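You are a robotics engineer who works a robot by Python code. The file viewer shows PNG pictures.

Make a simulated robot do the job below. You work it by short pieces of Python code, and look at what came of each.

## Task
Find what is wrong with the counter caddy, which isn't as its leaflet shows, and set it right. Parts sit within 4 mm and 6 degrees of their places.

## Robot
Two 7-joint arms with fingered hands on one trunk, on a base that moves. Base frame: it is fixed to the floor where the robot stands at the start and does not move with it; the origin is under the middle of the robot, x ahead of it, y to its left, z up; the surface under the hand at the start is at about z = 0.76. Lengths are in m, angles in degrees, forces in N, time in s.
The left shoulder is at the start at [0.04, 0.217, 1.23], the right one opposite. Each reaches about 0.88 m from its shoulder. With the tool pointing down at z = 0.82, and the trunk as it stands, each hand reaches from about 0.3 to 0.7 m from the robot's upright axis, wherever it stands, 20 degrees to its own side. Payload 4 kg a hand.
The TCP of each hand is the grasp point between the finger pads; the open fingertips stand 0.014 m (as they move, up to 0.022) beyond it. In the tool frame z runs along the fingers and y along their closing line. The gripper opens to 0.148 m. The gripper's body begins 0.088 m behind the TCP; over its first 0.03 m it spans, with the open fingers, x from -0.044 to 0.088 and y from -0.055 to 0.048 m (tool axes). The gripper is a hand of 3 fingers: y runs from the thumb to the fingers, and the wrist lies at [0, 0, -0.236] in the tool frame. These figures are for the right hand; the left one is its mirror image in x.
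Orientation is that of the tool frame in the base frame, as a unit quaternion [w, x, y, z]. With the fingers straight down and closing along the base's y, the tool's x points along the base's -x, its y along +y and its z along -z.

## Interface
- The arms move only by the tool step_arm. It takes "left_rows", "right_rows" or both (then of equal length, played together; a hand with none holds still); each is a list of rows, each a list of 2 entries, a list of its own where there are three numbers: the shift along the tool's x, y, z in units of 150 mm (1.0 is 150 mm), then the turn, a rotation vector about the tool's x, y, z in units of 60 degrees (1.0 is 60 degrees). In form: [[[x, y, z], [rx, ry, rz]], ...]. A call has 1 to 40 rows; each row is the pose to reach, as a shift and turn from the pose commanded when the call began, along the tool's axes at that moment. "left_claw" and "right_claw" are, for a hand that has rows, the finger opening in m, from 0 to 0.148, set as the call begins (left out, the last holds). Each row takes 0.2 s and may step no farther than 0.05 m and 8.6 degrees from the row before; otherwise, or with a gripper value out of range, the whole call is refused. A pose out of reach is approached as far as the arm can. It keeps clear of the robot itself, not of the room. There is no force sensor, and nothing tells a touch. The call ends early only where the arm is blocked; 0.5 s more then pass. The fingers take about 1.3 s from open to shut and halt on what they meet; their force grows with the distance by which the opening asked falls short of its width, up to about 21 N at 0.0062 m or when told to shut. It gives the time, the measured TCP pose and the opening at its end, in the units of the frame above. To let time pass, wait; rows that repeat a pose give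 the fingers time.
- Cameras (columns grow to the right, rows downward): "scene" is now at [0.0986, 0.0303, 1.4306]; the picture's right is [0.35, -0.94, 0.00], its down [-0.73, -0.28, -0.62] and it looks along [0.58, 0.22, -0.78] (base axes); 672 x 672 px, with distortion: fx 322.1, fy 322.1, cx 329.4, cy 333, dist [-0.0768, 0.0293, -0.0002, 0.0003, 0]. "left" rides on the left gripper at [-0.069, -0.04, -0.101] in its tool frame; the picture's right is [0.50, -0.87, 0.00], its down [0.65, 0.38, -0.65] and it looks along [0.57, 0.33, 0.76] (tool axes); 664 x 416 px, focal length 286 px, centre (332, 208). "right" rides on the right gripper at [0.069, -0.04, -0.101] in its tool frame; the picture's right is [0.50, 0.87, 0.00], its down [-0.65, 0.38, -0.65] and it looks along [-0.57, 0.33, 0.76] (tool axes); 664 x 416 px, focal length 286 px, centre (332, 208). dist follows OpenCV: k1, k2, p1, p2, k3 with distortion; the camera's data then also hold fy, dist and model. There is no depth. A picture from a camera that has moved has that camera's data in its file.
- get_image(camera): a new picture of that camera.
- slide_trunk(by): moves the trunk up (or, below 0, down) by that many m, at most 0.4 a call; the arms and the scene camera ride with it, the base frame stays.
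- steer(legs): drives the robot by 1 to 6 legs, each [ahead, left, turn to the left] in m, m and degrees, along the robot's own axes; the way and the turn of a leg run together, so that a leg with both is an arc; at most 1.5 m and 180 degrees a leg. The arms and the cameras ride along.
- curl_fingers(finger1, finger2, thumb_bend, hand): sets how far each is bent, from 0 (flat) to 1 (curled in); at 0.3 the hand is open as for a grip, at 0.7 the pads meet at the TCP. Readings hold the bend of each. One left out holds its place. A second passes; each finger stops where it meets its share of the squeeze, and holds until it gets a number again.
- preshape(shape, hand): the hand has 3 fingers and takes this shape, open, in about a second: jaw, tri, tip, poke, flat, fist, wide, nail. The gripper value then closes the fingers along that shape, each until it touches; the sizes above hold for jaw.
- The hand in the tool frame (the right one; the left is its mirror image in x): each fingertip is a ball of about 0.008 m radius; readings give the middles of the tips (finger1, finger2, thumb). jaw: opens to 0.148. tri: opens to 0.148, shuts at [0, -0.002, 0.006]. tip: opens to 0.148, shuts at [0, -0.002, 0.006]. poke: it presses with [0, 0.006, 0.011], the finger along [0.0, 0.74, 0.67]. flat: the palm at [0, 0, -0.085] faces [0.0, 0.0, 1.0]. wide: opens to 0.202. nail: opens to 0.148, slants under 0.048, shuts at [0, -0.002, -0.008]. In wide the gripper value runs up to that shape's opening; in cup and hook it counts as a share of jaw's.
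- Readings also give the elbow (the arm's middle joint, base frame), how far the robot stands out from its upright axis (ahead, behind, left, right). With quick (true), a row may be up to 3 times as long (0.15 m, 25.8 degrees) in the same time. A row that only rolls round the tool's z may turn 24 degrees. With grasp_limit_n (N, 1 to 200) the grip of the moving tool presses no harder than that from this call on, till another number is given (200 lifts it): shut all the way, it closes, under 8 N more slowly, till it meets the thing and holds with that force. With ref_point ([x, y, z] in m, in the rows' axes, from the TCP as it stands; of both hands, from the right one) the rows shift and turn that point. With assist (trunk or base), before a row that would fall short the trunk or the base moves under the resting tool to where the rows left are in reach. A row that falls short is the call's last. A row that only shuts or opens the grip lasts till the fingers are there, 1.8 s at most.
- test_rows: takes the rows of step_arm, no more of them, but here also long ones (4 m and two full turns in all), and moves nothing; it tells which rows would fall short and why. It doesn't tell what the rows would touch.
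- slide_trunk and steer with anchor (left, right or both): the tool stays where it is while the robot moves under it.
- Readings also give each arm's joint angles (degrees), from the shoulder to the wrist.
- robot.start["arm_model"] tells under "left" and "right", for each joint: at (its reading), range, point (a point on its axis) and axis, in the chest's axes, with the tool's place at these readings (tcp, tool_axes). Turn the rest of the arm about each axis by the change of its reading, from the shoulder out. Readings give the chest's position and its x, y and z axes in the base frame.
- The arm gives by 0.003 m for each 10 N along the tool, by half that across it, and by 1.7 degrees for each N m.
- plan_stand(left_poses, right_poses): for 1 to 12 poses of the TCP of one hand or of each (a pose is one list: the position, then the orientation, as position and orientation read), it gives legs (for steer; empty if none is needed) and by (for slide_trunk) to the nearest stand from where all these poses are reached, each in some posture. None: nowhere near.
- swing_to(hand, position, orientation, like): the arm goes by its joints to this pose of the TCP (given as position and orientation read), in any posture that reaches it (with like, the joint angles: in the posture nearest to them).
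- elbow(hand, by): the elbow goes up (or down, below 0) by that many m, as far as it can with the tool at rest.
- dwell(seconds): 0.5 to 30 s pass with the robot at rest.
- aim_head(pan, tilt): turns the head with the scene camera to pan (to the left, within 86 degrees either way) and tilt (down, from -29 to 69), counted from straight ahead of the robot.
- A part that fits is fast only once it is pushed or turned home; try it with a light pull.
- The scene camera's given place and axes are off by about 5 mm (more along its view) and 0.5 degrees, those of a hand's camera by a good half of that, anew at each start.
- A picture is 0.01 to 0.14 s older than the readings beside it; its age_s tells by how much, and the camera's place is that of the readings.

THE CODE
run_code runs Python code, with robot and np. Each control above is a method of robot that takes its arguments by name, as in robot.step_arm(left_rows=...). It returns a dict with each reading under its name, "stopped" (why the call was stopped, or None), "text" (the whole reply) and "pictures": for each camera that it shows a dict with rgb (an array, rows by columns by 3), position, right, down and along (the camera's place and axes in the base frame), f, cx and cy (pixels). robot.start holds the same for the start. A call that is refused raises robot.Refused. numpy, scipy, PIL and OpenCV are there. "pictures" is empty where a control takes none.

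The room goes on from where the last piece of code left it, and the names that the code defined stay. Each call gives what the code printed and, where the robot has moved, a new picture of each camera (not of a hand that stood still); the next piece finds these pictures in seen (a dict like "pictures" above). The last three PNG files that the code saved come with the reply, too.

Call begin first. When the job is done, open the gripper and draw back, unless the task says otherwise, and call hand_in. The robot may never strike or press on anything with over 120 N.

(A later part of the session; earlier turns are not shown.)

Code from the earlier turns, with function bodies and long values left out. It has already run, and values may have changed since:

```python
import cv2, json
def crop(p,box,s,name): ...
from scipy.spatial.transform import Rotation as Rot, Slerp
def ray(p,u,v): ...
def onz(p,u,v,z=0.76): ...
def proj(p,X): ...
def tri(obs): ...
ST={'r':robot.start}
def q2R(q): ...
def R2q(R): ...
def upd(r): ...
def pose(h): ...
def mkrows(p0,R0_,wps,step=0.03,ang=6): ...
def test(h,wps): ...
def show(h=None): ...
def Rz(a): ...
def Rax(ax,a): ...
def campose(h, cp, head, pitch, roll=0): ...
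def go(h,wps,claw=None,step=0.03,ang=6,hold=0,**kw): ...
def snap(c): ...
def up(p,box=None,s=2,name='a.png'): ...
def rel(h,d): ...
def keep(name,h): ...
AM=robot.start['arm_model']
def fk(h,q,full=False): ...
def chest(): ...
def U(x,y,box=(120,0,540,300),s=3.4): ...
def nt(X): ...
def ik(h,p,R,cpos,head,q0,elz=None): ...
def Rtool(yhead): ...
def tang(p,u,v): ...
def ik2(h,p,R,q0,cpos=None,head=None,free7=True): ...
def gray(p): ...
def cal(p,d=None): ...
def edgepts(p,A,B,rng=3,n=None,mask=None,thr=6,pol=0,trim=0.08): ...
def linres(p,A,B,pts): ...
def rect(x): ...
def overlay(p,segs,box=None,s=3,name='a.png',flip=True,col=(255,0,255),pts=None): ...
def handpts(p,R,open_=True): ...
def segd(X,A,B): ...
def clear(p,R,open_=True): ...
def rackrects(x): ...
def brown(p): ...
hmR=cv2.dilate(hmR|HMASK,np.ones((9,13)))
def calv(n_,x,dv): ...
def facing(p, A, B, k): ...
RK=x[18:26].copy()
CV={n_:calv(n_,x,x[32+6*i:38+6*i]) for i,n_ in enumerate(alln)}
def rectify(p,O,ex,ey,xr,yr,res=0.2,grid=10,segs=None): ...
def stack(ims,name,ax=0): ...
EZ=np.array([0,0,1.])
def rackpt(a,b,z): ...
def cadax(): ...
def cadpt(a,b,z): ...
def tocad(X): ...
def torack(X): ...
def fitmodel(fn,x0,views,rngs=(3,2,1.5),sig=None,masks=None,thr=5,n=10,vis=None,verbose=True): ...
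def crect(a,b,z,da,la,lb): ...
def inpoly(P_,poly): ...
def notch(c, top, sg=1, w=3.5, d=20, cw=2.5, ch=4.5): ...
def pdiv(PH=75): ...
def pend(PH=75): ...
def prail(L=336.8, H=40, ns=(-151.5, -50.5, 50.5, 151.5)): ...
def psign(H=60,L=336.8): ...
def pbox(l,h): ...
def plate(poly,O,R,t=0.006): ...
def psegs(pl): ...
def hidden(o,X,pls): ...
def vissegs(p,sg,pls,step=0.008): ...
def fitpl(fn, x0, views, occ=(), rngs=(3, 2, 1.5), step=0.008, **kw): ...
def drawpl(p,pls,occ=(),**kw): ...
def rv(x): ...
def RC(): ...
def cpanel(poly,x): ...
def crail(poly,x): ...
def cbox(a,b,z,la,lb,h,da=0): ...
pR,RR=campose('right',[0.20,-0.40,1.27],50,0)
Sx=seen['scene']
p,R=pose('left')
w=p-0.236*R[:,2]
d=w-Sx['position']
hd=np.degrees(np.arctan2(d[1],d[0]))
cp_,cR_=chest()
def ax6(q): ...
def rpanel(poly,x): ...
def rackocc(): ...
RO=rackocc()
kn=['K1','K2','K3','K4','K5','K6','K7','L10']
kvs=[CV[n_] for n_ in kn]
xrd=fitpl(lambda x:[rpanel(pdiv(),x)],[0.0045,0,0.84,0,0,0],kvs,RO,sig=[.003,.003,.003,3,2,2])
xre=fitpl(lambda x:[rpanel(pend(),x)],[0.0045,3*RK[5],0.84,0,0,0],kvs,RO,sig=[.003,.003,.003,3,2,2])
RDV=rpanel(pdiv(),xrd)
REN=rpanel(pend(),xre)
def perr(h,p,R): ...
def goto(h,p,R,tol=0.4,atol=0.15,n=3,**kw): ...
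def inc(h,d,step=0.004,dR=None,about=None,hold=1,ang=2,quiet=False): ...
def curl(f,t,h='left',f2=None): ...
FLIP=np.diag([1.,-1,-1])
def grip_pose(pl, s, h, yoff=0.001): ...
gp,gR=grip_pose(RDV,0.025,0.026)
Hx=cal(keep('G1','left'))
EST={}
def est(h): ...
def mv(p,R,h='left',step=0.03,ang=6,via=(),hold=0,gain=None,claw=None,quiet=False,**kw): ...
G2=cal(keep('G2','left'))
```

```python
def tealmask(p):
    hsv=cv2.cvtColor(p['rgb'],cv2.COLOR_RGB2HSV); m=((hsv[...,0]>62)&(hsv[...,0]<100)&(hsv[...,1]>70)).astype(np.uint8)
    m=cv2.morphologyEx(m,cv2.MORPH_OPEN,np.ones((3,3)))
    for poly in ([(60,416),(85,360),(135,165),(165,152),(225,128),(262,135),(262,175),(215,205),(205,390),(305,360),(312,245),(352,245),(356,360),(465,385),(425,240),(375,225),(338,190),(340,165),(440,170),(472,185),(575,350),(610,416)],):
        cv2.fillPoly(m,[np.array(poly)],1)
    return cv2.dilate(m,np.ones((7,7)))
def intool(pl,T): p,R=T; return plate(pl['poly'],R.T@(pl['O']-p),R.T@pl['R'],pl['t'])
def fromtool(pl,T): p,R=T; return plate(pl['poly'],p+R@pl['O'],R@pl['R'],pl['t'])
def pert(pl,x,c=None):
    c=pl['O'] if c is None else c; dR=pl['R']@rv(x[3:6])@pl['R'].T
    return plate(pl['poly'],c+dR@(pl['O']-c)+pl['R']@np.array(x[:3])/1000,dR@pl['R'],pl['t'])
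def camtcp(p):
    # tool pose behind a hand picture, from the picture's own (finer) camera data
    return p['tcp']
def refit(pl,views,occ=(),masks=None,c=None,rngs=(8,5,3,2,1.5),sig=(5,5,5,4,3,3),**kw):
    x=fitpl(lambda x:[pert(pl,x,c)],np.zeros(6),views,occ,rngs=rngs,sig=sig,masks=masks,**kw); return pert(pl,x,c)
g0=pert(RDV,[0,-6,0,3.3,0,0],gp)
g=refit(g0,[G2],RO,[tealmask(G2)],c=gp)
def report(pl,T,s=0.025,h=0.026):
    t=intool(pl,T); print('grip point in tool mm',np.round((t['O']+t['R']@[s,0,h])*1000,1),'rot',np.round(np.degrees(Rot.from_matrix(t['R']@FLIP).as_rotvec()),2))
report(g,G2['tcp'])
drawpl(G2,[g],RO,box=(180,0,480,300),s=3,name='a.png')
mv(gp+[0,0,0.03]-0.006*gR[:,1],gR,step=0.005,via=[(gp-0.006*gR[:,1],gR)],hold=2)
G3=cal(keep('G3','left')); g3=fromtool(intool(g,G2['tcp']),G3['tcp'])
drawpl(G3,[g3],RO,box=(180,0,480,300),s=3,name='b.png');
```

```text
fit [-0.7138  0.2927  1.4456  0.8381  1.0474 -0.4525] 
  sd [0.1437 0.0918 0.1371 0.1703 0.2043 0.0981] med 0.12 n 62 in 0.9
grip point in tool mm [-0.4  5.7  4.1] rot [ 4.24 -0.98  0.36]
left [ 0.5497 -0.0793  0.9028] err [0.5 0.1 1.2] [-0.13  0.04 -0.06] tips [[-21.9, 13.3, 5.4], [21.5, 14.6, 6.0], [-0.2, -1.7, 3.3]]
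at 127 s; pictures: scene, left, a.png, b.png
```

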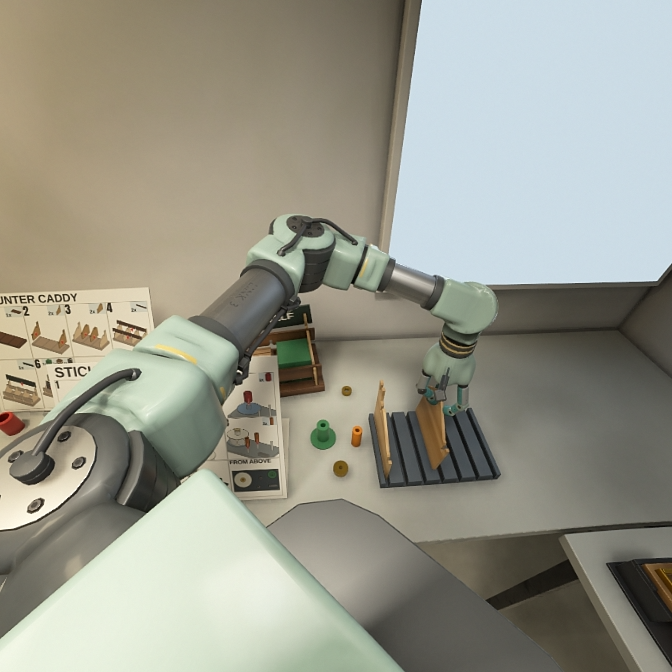

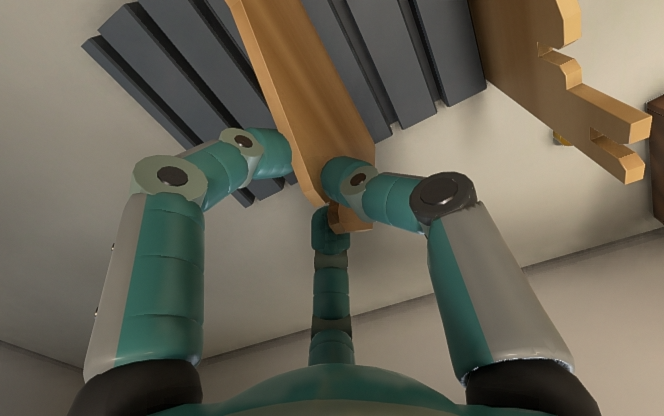

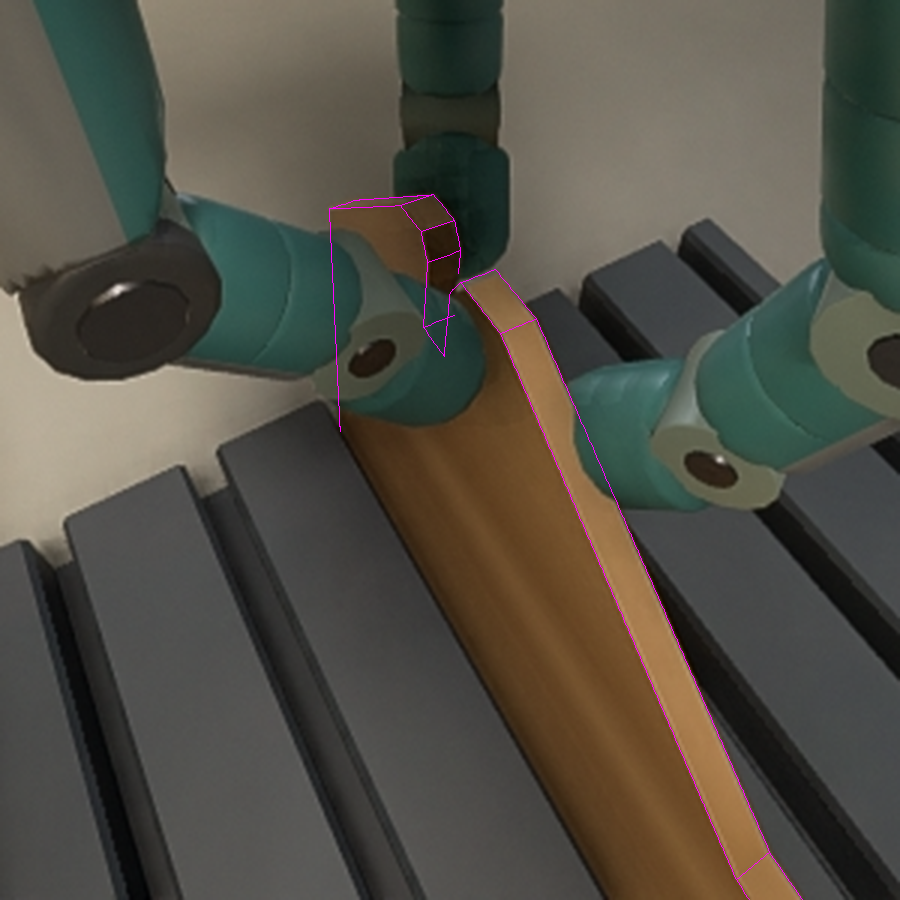

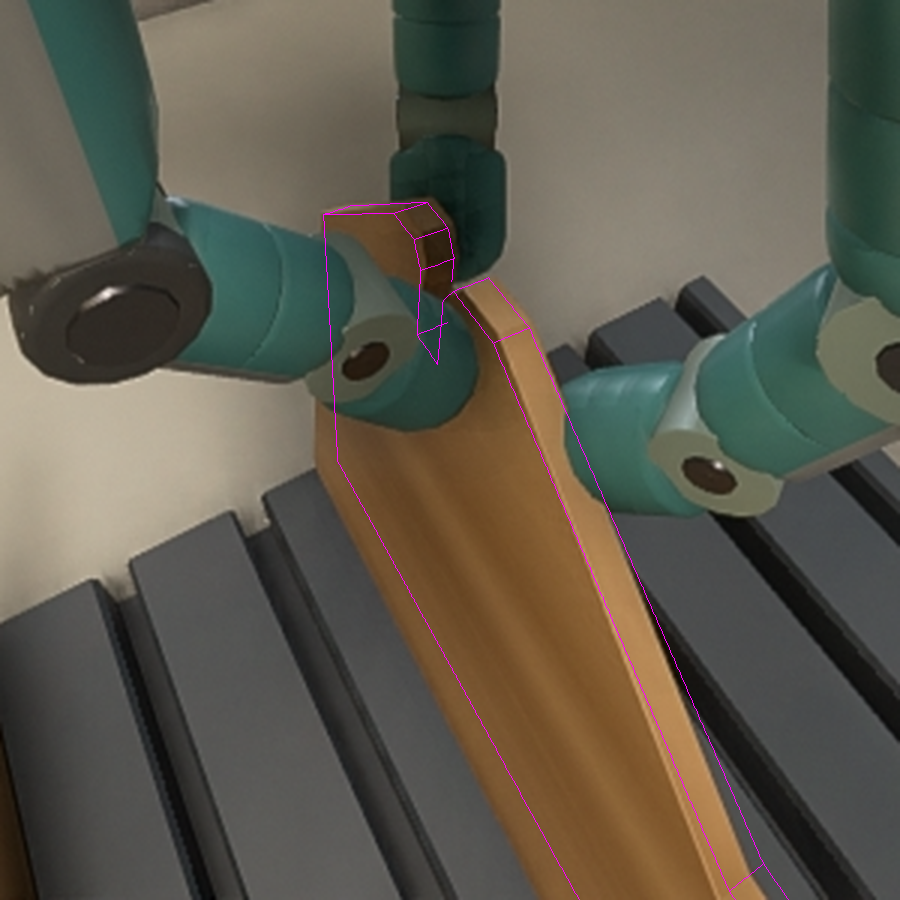

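```python
pR,RR=campose('right',[0.42,-0.35,0.97],62,26); print(pR,clear(pR,RR)); test('right',[(pR,RR)])
mv(pR,RR,h='right',ang=7)
G3=cal(keep('G3','left')); G3r=cal(keep('G3r','right'))
g0=pert(fromtool(intool(g,G2['tcp']),G3['tcp']),[0,0,0,3,0,0],pose('left')[0])
c0=pose('left')[0]
def fn(x): 
    q=pert(g0,x,c0); q['poly']=pdiv(x[6]); return [q]
xx=fitpl(fn,[0,0,0,0,0,0,75],[G3,G3r],RO,rngs=(6,4,3,2,1.5),sig=[4,4,4,4,3,3,4],masks=[tealmask(G3),hmR|tealmask(G3r)*0])
g3=fn(xx)[0]; report(g3,G3['tcp'])
drawpl(G3,[g3],RO,box=(180,0,480,300),s=3,name='a.png');drawpl(G3r,[g3,REN],RO,box=(200,60,460,300),s=4,name='b.png');
```

```text
[ 0.473  -0.25    0.9088] {'leaf': 0.398, 'wall': 0.353, 'zmin': 0.876}
every row is in reach
right fingertips at the last pose, as now bent (base frame): [[0.394, -0.248, 0.887], [0.51, -0.182, 0.935], [0.52, -0.315, 0.887]]
right [ 0.4722 -0.252   0.9095] err [-0.8 -2.   0.7] [-0.04  0.02 -0.02] tips 
fit [-0.2841  0.6085 -1.5761  0.2851 -0.5867 -0.2388 74.6518] 
  sd [0.0851 0.0608 0.0857 0.0417 0.0702 0.0446 0.1242] med 0.12 n 245 in 0.88
grip point in tool mm [-0.7  4.7  5.9] rot [ 7.52 -0.4   0.66]
at 131 s; pictures: scene, right, a.png, b.png
```

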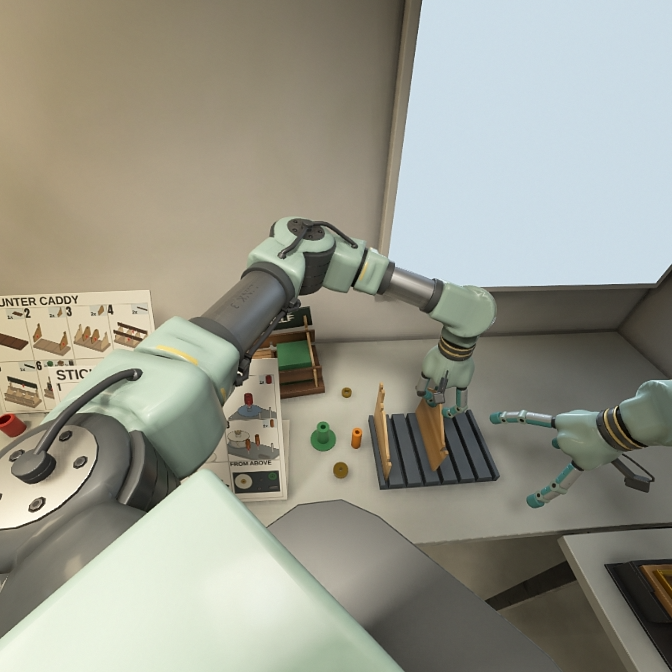

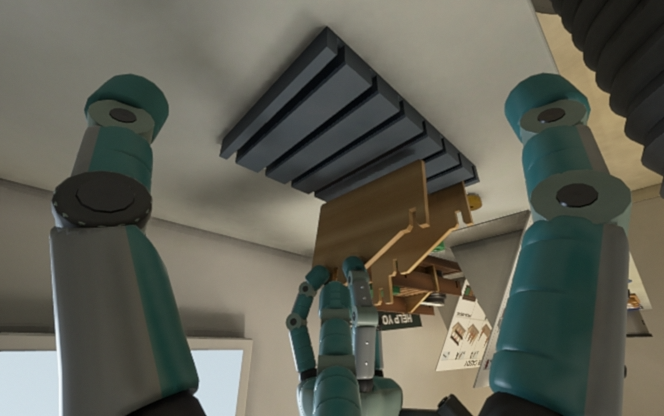

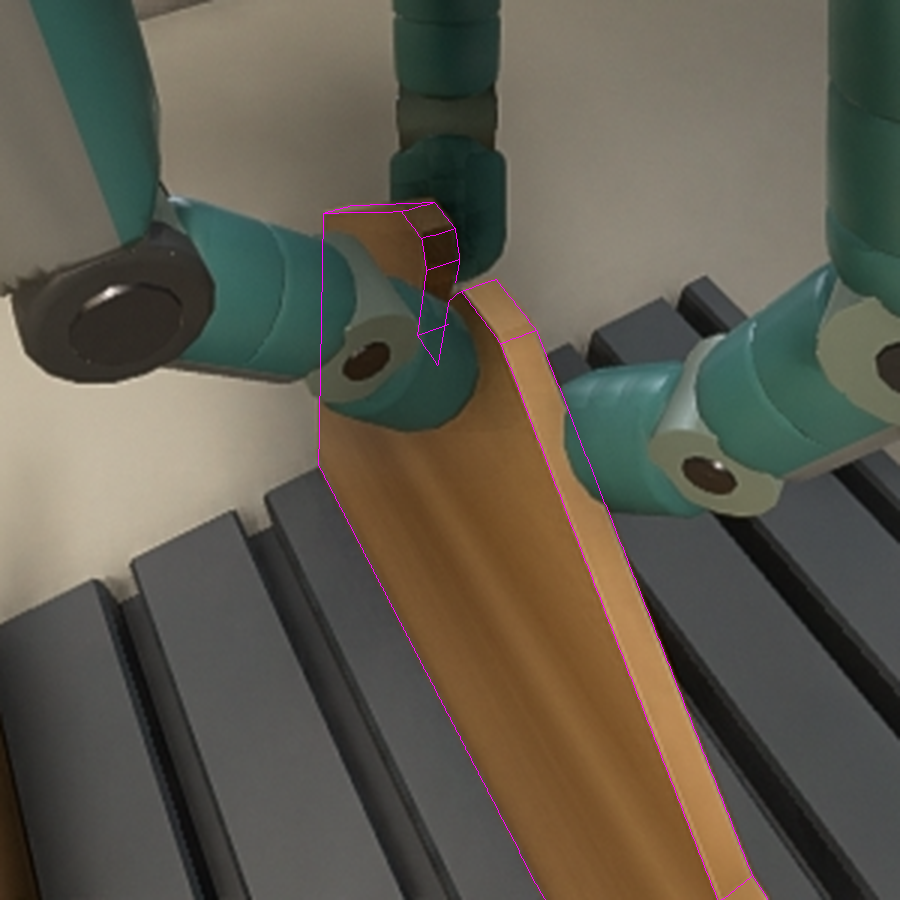

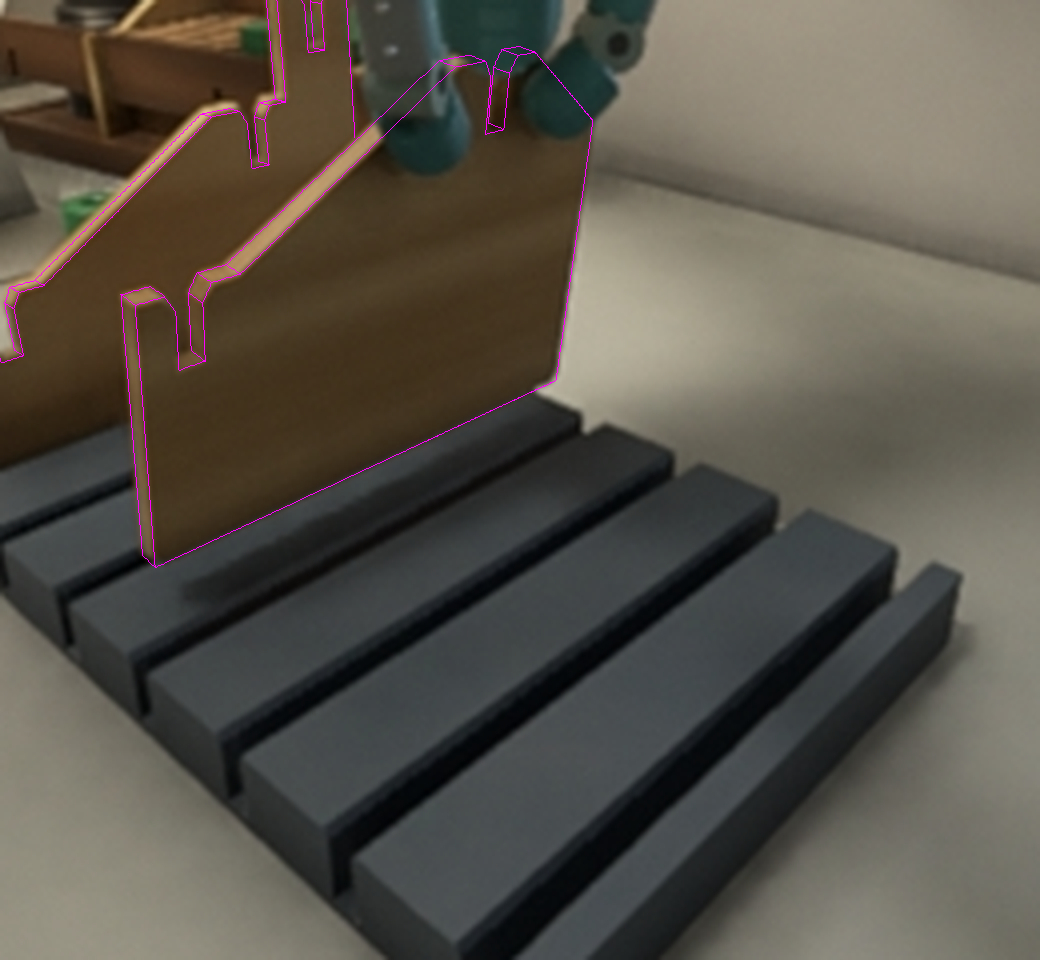

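```python
def toolfor(inh,O,R):
    Rt=R@inh['R'].T; return np.array(O)-Rt@inh['O'],Rt
INH=intool(g3,G3['tcp']); RRk=Rz(RK[3])
tp,tR=toolfor(INH,rackpt(0.004,RK[5],0.8397+0.026),RRk)
mv(tp,tR,step=0.01,ang=2,via=[(est('left')[0]+[0,0,0.005],est('left')[1])]); mv(tp,tR)
def look(pl_inh,occ,both=True,s=0.025,h=0.026,rngs=(4,3,2,1.5),box=(150,0,510,330),boxr=(150,40,510,330),sig=(3,3,3,3,2,2),draw=True):
    A=cal(keep('cur','left')); vs=[A]; ms=[tealmask(A)]
    if both: B=cal(keep('curr','right')); vs.append(B); ms.append(hmR)
    g0=fromtool(pl_inh,A['tcp']); g=refit(g0,vs,occ,ms,c=A['tcp'][0],rngs=rngs,sig=sig); report(g,A['tcp'],s,h)
    if draw:
        drawpl(A,[g],occ,box=box,s=3,name='a.png')
        if both: drawpl(B,[g],occ,box=boxr,s=3,name='b.png')
    ST['A']=A
    if both: ST['B']=B
    return g,intool(g,A['tcp'])
def pp(pl,s,h): return pl['O']+pl['R']@np.array([s,0,h])
g,INH=look(INH,RO+[REN])
print([np.round(torack(pp(g,s,h))*1000,1) for s,h in((-0.075,-0.075),(0.075,-0.075),(0.025,0.04))],RK[5])
```

```text
left [ 0.5368 -0.0439  0.8975] err [-0.5  1.   0.6] [0.19 0.39 0.31] tips [[-21.9, 13.3, 5.4], [21.5, 14.6, 6.0], [-0.2, -1.7, 3.3]]
left [ 0.5374 -0.0442  0.8961] err [ 0.1  0.7 -0.8] [-0.2  -0.06 -0.24] tips [[-21.9, 13.3, 5.4], [21.5, 14.6, 6.0], [-0.2, -1.7, 3.3]]
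fit [ 0.9425 -0.5839  0.672   0.2664  0.0705 -0.0121] 
  sd [0.1013 0.0637 0.0842 0.0431 0.0788 0.0509] med 0.17 n 231 in 0.81
grip point in tool mm [0.2 5.3 5.3] rot [ 7.79 -0.47  0.67]
[array([-69.9,  38.7, 790.7]), array([ 80.1,  38.1, 790.5]), array([ 30.2,  38.2, 905.6])] 0.0381444084558496
at 133 s; pictures: scene, left, a.png, b.png
```

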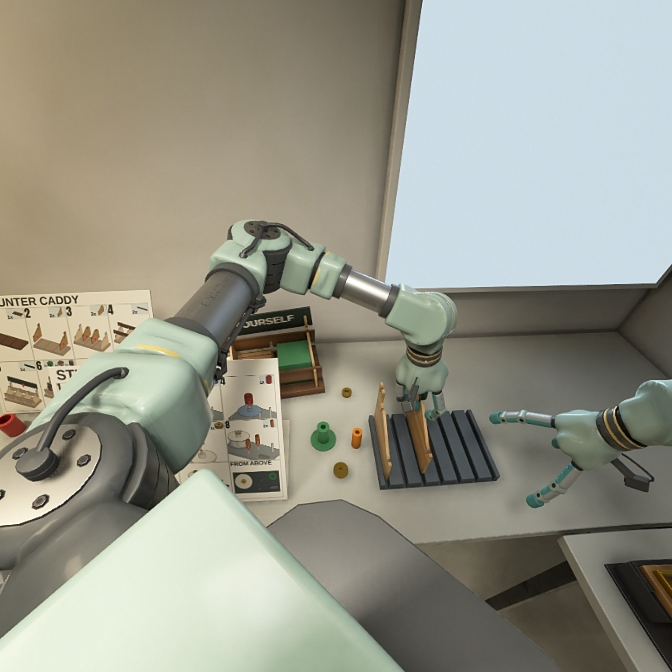

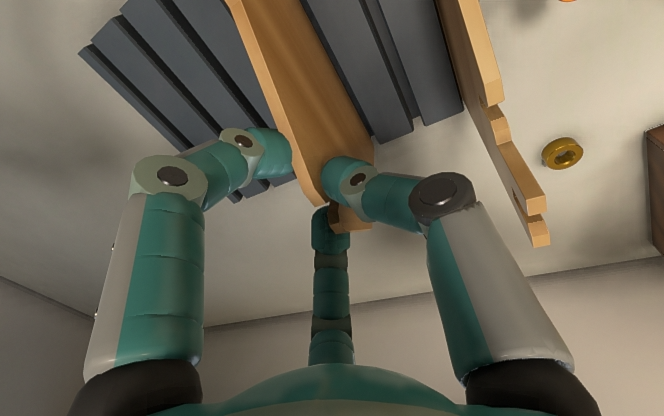

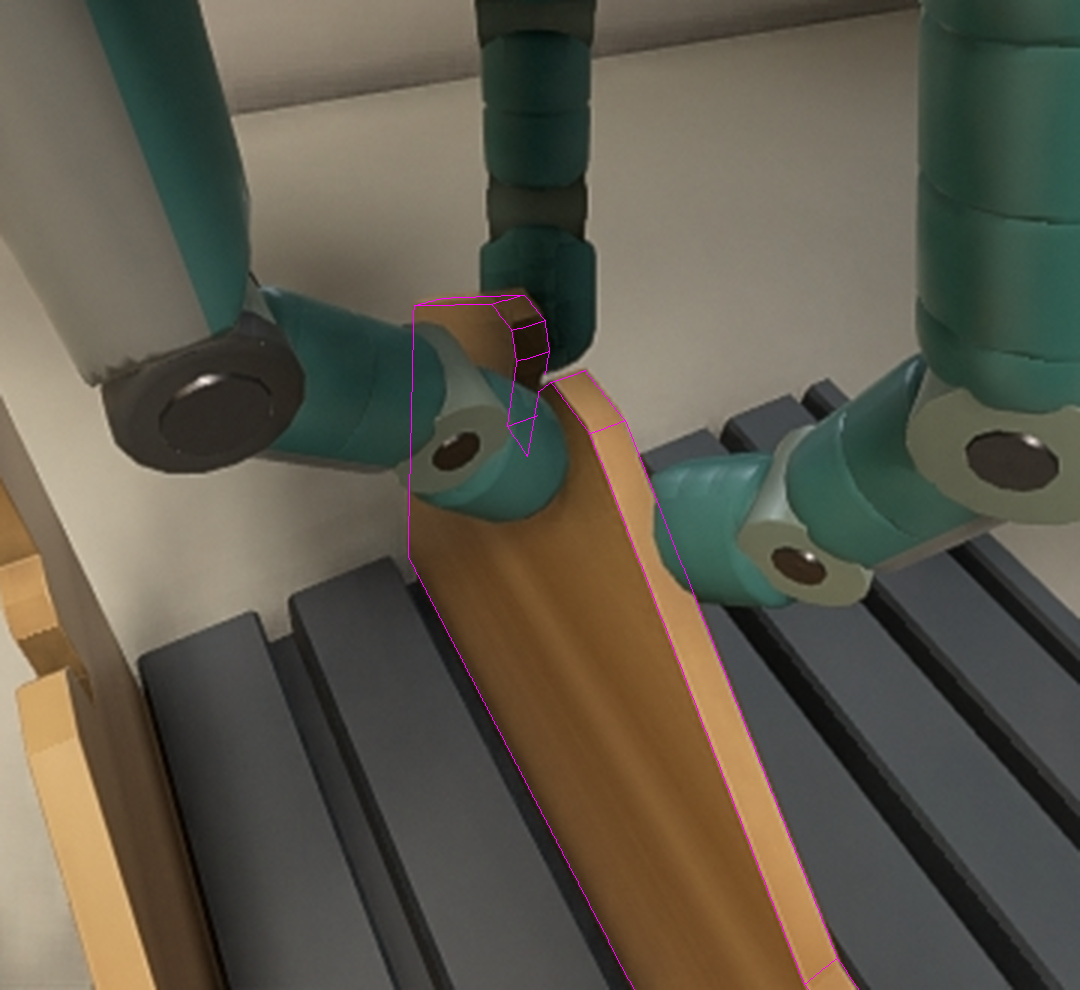

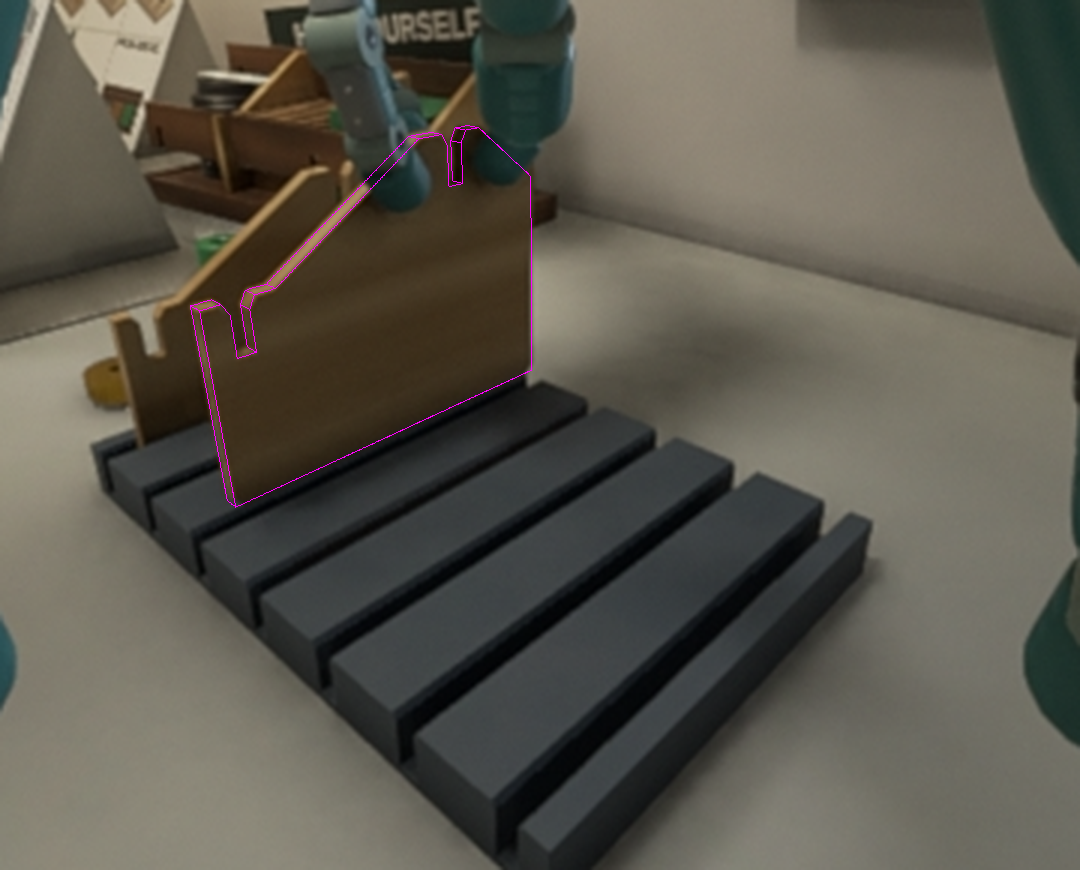

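```python
def dn(d,step=0.003,**kw):
    p,R=est('left'); return mv(p+np.array(d),R,step=step,hold=1,**kw)
dn([0,0,-0.012]); dn([0,0,-0.0135],gain=0)
g,INH=look(INH,RO+[REN],draw=False)
print([np.round(torack(pp(g,s,h))*1000,1) for s,h in((-0.075,-0.075),(0.075,-0.075),(0.025,0.04))])
curl(0.54,0.65)
g,_=look(INH,RO+[REN],rngs=(8,5,3,2,1.5))
print([np.round(torack(pp(g,s,h))*1000,1) for s,h in((-0.075,-0.075),(0.075,-0.075),(0.025,0.04))])
```

```text
left [ 0.5391 -0.0453  0.885 ] err [ 1.8 -0.7  0.4] [-0.13 -0.04 -0.15] tips [[-21.9, 13.3, 5.4], [21.5, 14.6, 6.0], [-0.2, -1.7, 3.3]]
left [ 0.5382 -0.0452  0.8703] err [ 0.2 -0.3 -1. ] [-0.08 -0.02 -0.09] tips [[-21.9, 13.3, 5.4], [21.5, 14.6, 6.0], [-0.2, -1.7, 3.3]]
fit [-0.8546  0.2287  0.3397  0.4715  0.1028  0.0622] 
  sd [0.1047 0.0668 0.09   0.1076 0.0933 0.0578] med 0.17 n 174 in 0.86
grip point in tool mm [-0.6  5.1  5. ] rot [ 8.26 -0.57  0.6 ]
[array([-70.5,  38.5, 765.4]), array([ 79.5,  38. , 764.9]), array([ 29.8,  37.1, 880.1])]
curl [0.54, 0.53, 0.64] [[-33.2, 18.8, 6.2], [32.5, 19.3, 6.5], [-0.5, -17.9, 5.8]] 0.0349 [ 0.5382 -0.0454  0.8698]
fit [ 0.241   1.9114  0.3399 -0.8759  0.1246 -0.0234] 
  sd [0.0889 0.0595 0.0863 0.1422 0.0863 0.0724] med 0.17 n 188 in 0.84
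grip point in tool mm [-0.4  3.3  4.3] rot [ 7.39 -0.7   0.61]
[array([-70.6,  38.7, 765.5]), array([ 79.4,  38.1, 764.7]), array([ 30.,  39., 880.])]
at 137 s; pictures: scene, left, a.png, b.png
```

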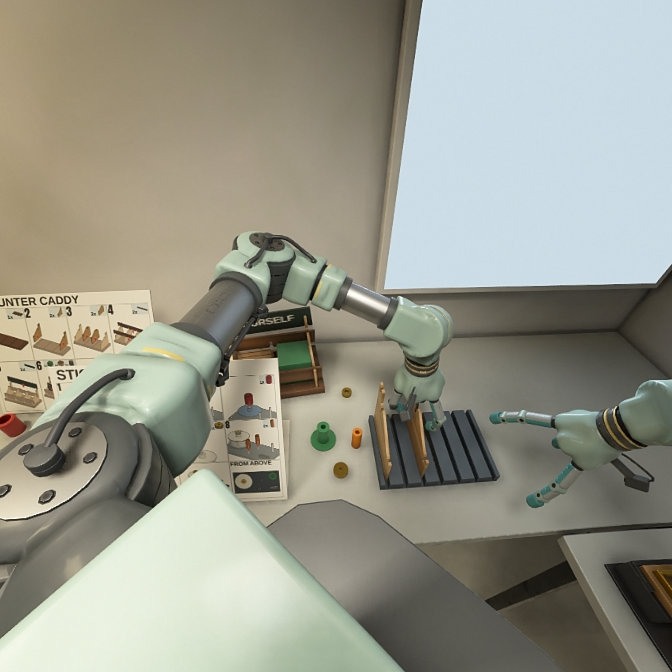

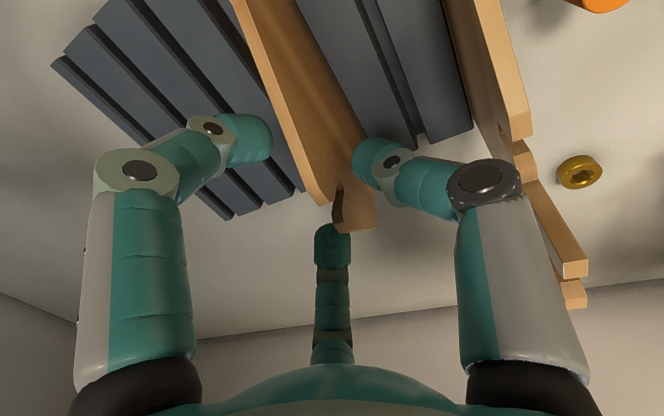

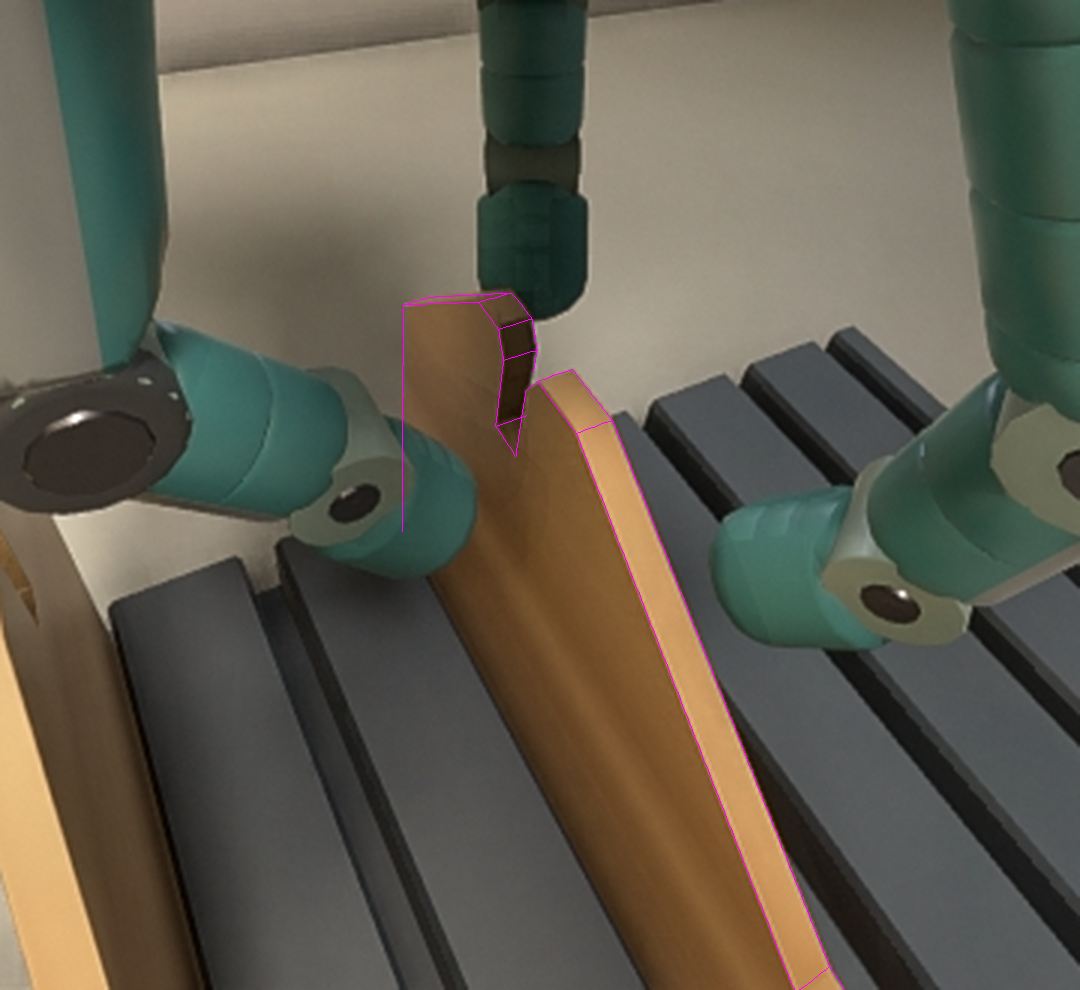

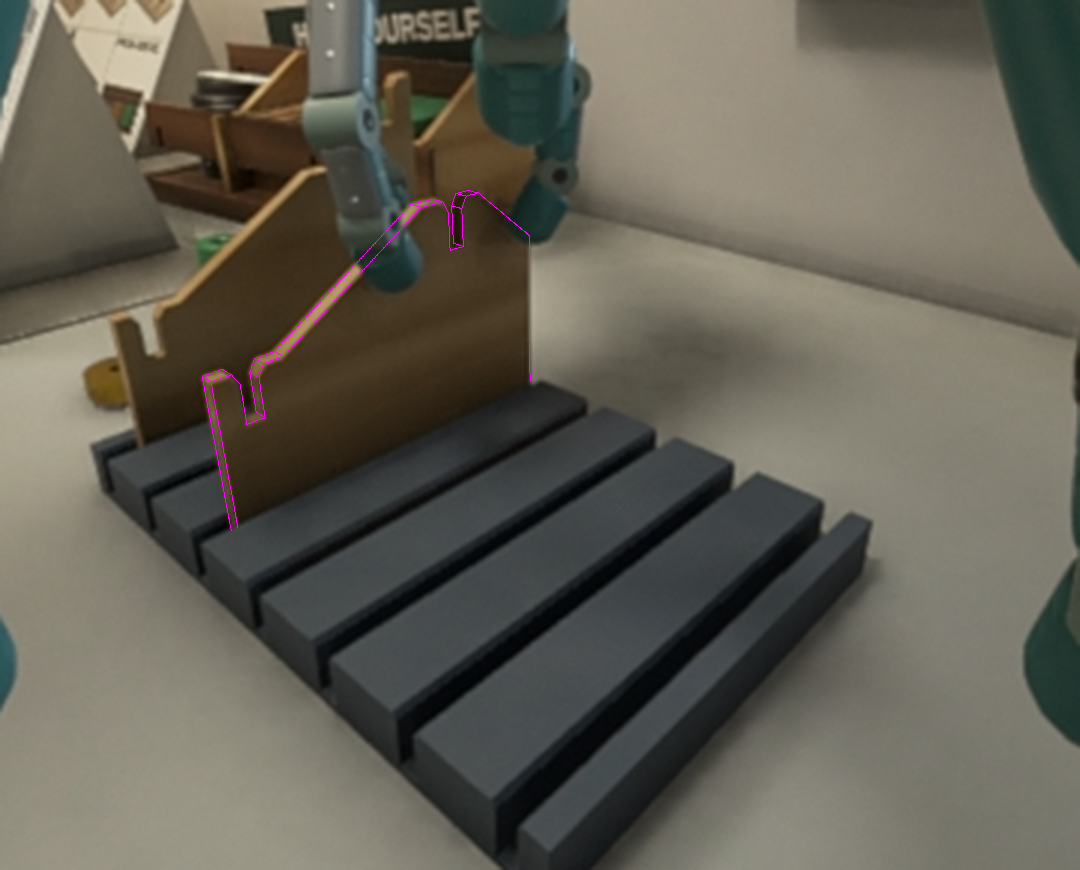

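```python
RDV=rpanel(pdiv(),[0.0045,0.0384,0.8397,0,0,-0.1])
gp,gR=grip_pose(RDV,0.013,0.025,yoff=-0.0015)
mv(gp,gR,step=0.004,ang=2,claw=0.03); mv(gp,gR)
mv(gp,gR,claw=0.0,hold=3,gain=0); print(ST['r']['left_grip_width'])
g,INH=look(intool(RDV,pose('left')),RO+[REN],s=0.013,h=0.025,draw=False)
dn([0,0,0.028],step=0.005)
g,INH=look(INH,RO+[REN],s=0.013,h=0.025,rngs=(8,5,3,2,1.5))
print([np.round(torack(pp(g,s,h))*1000,1) for s,h in((-0.075,-0.075),(0.075,-0.075),(0.025,0.04))])
```

```text
left [ 0.5286 -0.0545  0.8707] err [0.7 0.5 0. ] [0.23 0.04 0.13] tips [[-19.6, 11.2, 6.4], [19.9, 11.9, 6.4], [-0.2, -22.8, 5.8]]
left [ 0.5269 -0.0565  0.8702] err [-1.  -1.5 -0.5] [0.23 0.04 0.02] tips [[-20.4, 12.4, 5.4], [19.9, 11.9, 6.4], [-0.2, -22.8, 5.8]]
left [ 0.5268 -0.0563  0.8706] err [-1.1 -1.3 -0.1] [-0.19 -0.26  0.02] tips [[-4.8, 5.0, 6.1], [7.8, 4.8, 4.7], [0.3, -12.3, 5.9]]
0.0049
fit [-0.4019  2.506   0.9249 -1.1821 -0.3143  0.1553] 
  sd [0.1086 0.0542 0.0939 0.1414 0.1096 0.0699] med 0.16 n 168 in 0.86
grip point in tool mm [ 1.1 -4.8  5. ] rot [-0.92  0.12 -0.14]
left [ 0.5286 -0.0557  0.8994] err [ 0.7 -0.7  0.7] [-0.19 -0.26  0.02] tips [[-3.4, 5.8, 5.1], [5.9, 5.0, 3.9], [0.5, -11.1, 6.0]]
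fit [-1.4403 -0.9779 -0.3327 -1.2246 -0.3419  0.7167] 
  sd [0.0926 0.0469 0.0906 0.0413 0.0923 0.0481] med 0.24 n 232 in 0.76
grip point in tool mm [-0.4 -3.7  5.4] rot [-2.14  0.46 -0.86]
[array([-69.3,  34.3, 793.1]), array([ 80.7,  36.3, 794.7]), array([ 29.4,  40.5, 909.1])]
at 142 s; pictures: scene, left, a.png, b.png
```

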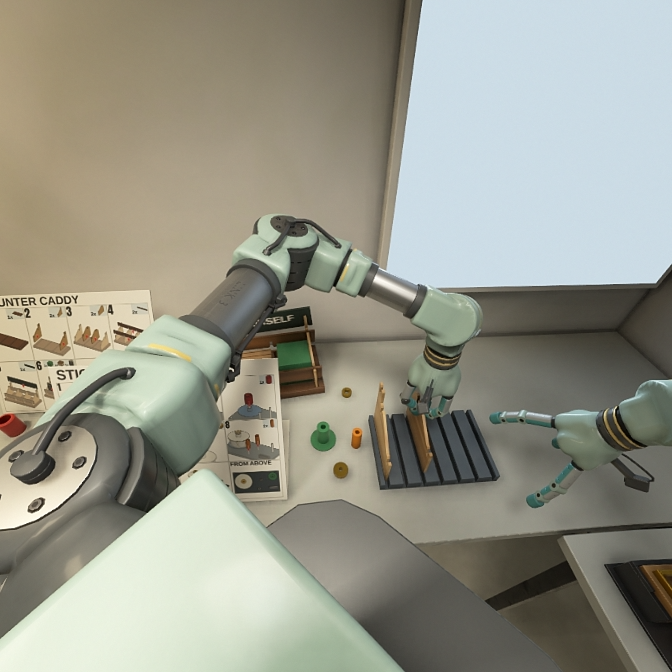

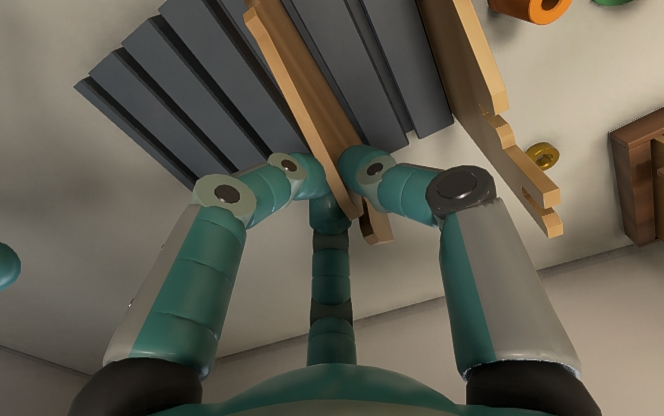

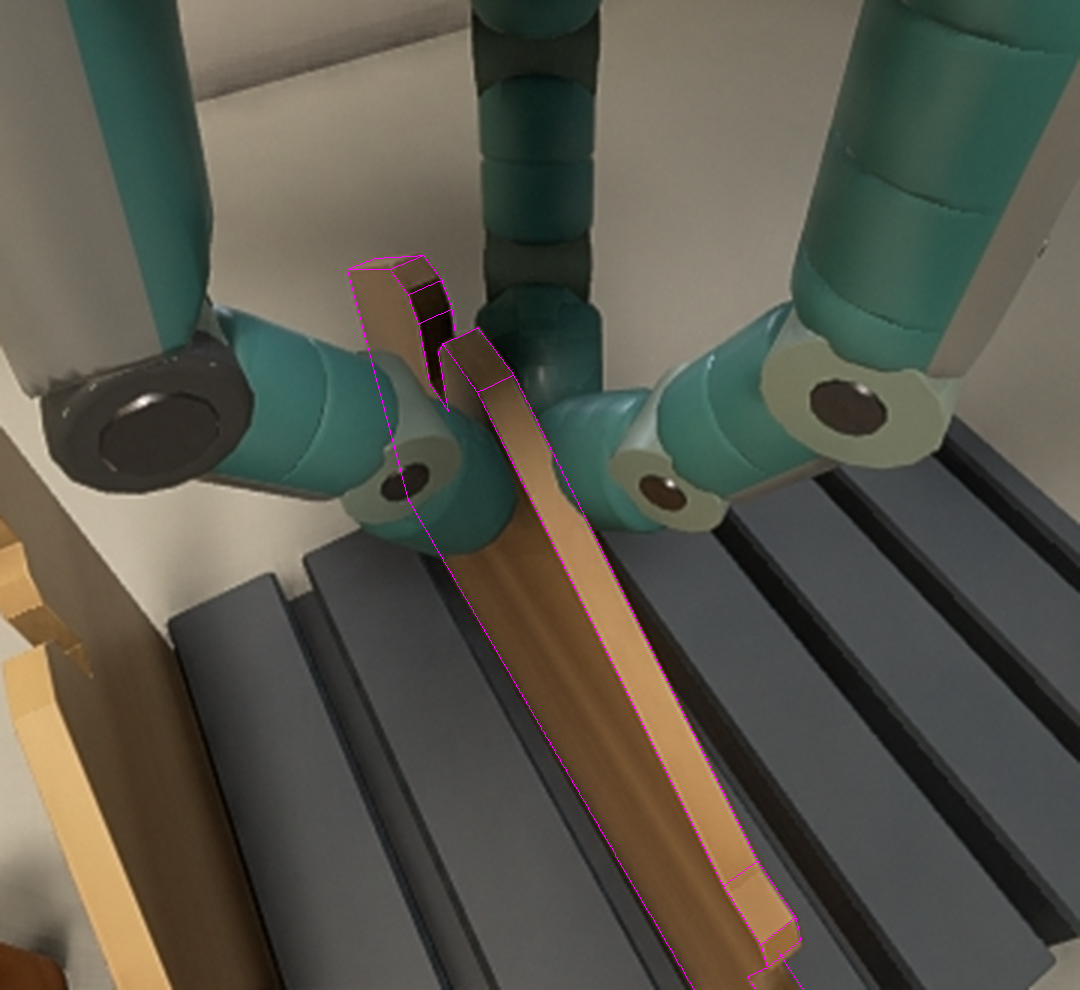

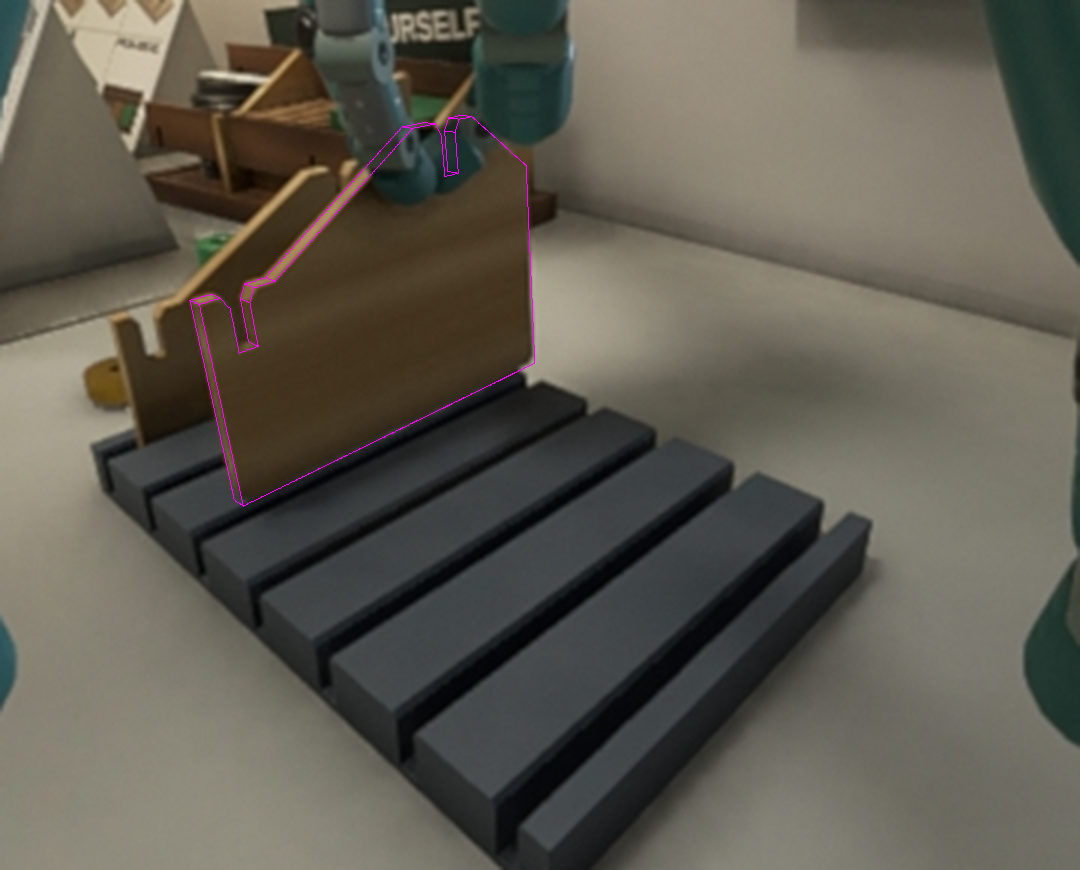

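```python
def rackerr(g,pts=((-0.075,-0.075),(0.075,-0.075),(0.025,0.04))): print([np.round(torack(pp(g,s,h))*1000,1) for s,h in pts])
tp,tR=toolfor(INH,rackpt(0.0045,RK[5],0.8397+0.026),RRk)
mv(tp,tR,step=0.004,ang=1); g,INH=look(INH,RO+[REN],s=0.013,h=0.025,draw=False); rackerr(g)
b0=torack(pp(g,-0.075,-0.075))[1]-RK[5]; b1=torack(pp(g,0.075,-0.075))[1]-RK[5]
if max(abs(b0),abs(b1))<0.0013:
    dn([0,0,-0.0255],gain=0); g,INH=look(INH,RO+[REN],s=0.013,h=0.025,draw=False); rackerr(g)
    mv(*est('left'),claw=0.03,hold=2,gain=0)
    g,_=look(INH,RO+[REN],s=0.013,h=0.025,rngs=(6,4,3,2,1.5)); rackerr(g)
```

```text
left [ 0.5281 -0.0582  0.8964] err [-1.  -0.8  0.4] [-0.19 -0.14 -0.28] tips [[-3.4, 5.8, 5.1], [5.9, 5.0, 3.9], [0.5, -11.1, 6.0]]
fit [ 1.6558  0.5845 -0.76    0.1919 -0.0183  0.3033] 
  sd [0.0961 0.0479 0.0881 0.039  0.0953 0.0461] med 0.19 n 232 in 0.75
grip point in tool mm [ 1.2 -4.3  6.2] rot [-1.95  0.47 -1.16]
[array([-69.9,  38.2, 790.2]), array([ 80.1,  38.2, 790.5]), array([ 29.9,  38.3, 905.4])]
left [ 0.5287 -0.0576  0.8698] err [-0.   0.1 -0.8] [-0.02  0.05  0.08] tips [[-3.4, 5.8, 5.1], [5.9, 5.0, 3.9], [0.5, -11.1, 6.0]]
fit [-0.6375 -0.1216  1.5217  0.2731  0.0001 -0.0841] 
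  sd [0.1028 0.0495 0.0958 0.137  0.1111 0.0649] med 0.15 n 170 in 0.85
grip point in tool mm [ 0.6 -4.2  4.6] rot [-1.68  0.47 -1.08]
[array([-70. ,  38.9, 765.3]), array([ 80. ,  39.4, 765.3]), array([ 30.1,  38.5, 880.3])]
left [ 0.5287 -0.0576  0.8701] err [-0.   0.1 -0.5] [-0.   -0.07  0.07] tips [[-20.0, 12.4, 5.9], [19.0, 11.5, 5.8], [0.4, -23.3, 5.3]]
fit [-0.0087 -0.3492 -0.9011 -0.1114  0.4363 -0.1833] 
  sd [0.0913 0.0426 0.0867 0.131  0.1022 0.0638] med 0.15 n 184 in 0.84
grip point in tool mm [ 0.6 -3.8  5.5] rot [-1.79  0.04 -0.89]
[array([-70.5,  38.6, 765.2]), array([ 79.5,  38.6, 764.4]), array([ 30.1,  38.2, 879.6])]
at 147 s; pictures: scene, left, a.png, b.png
```

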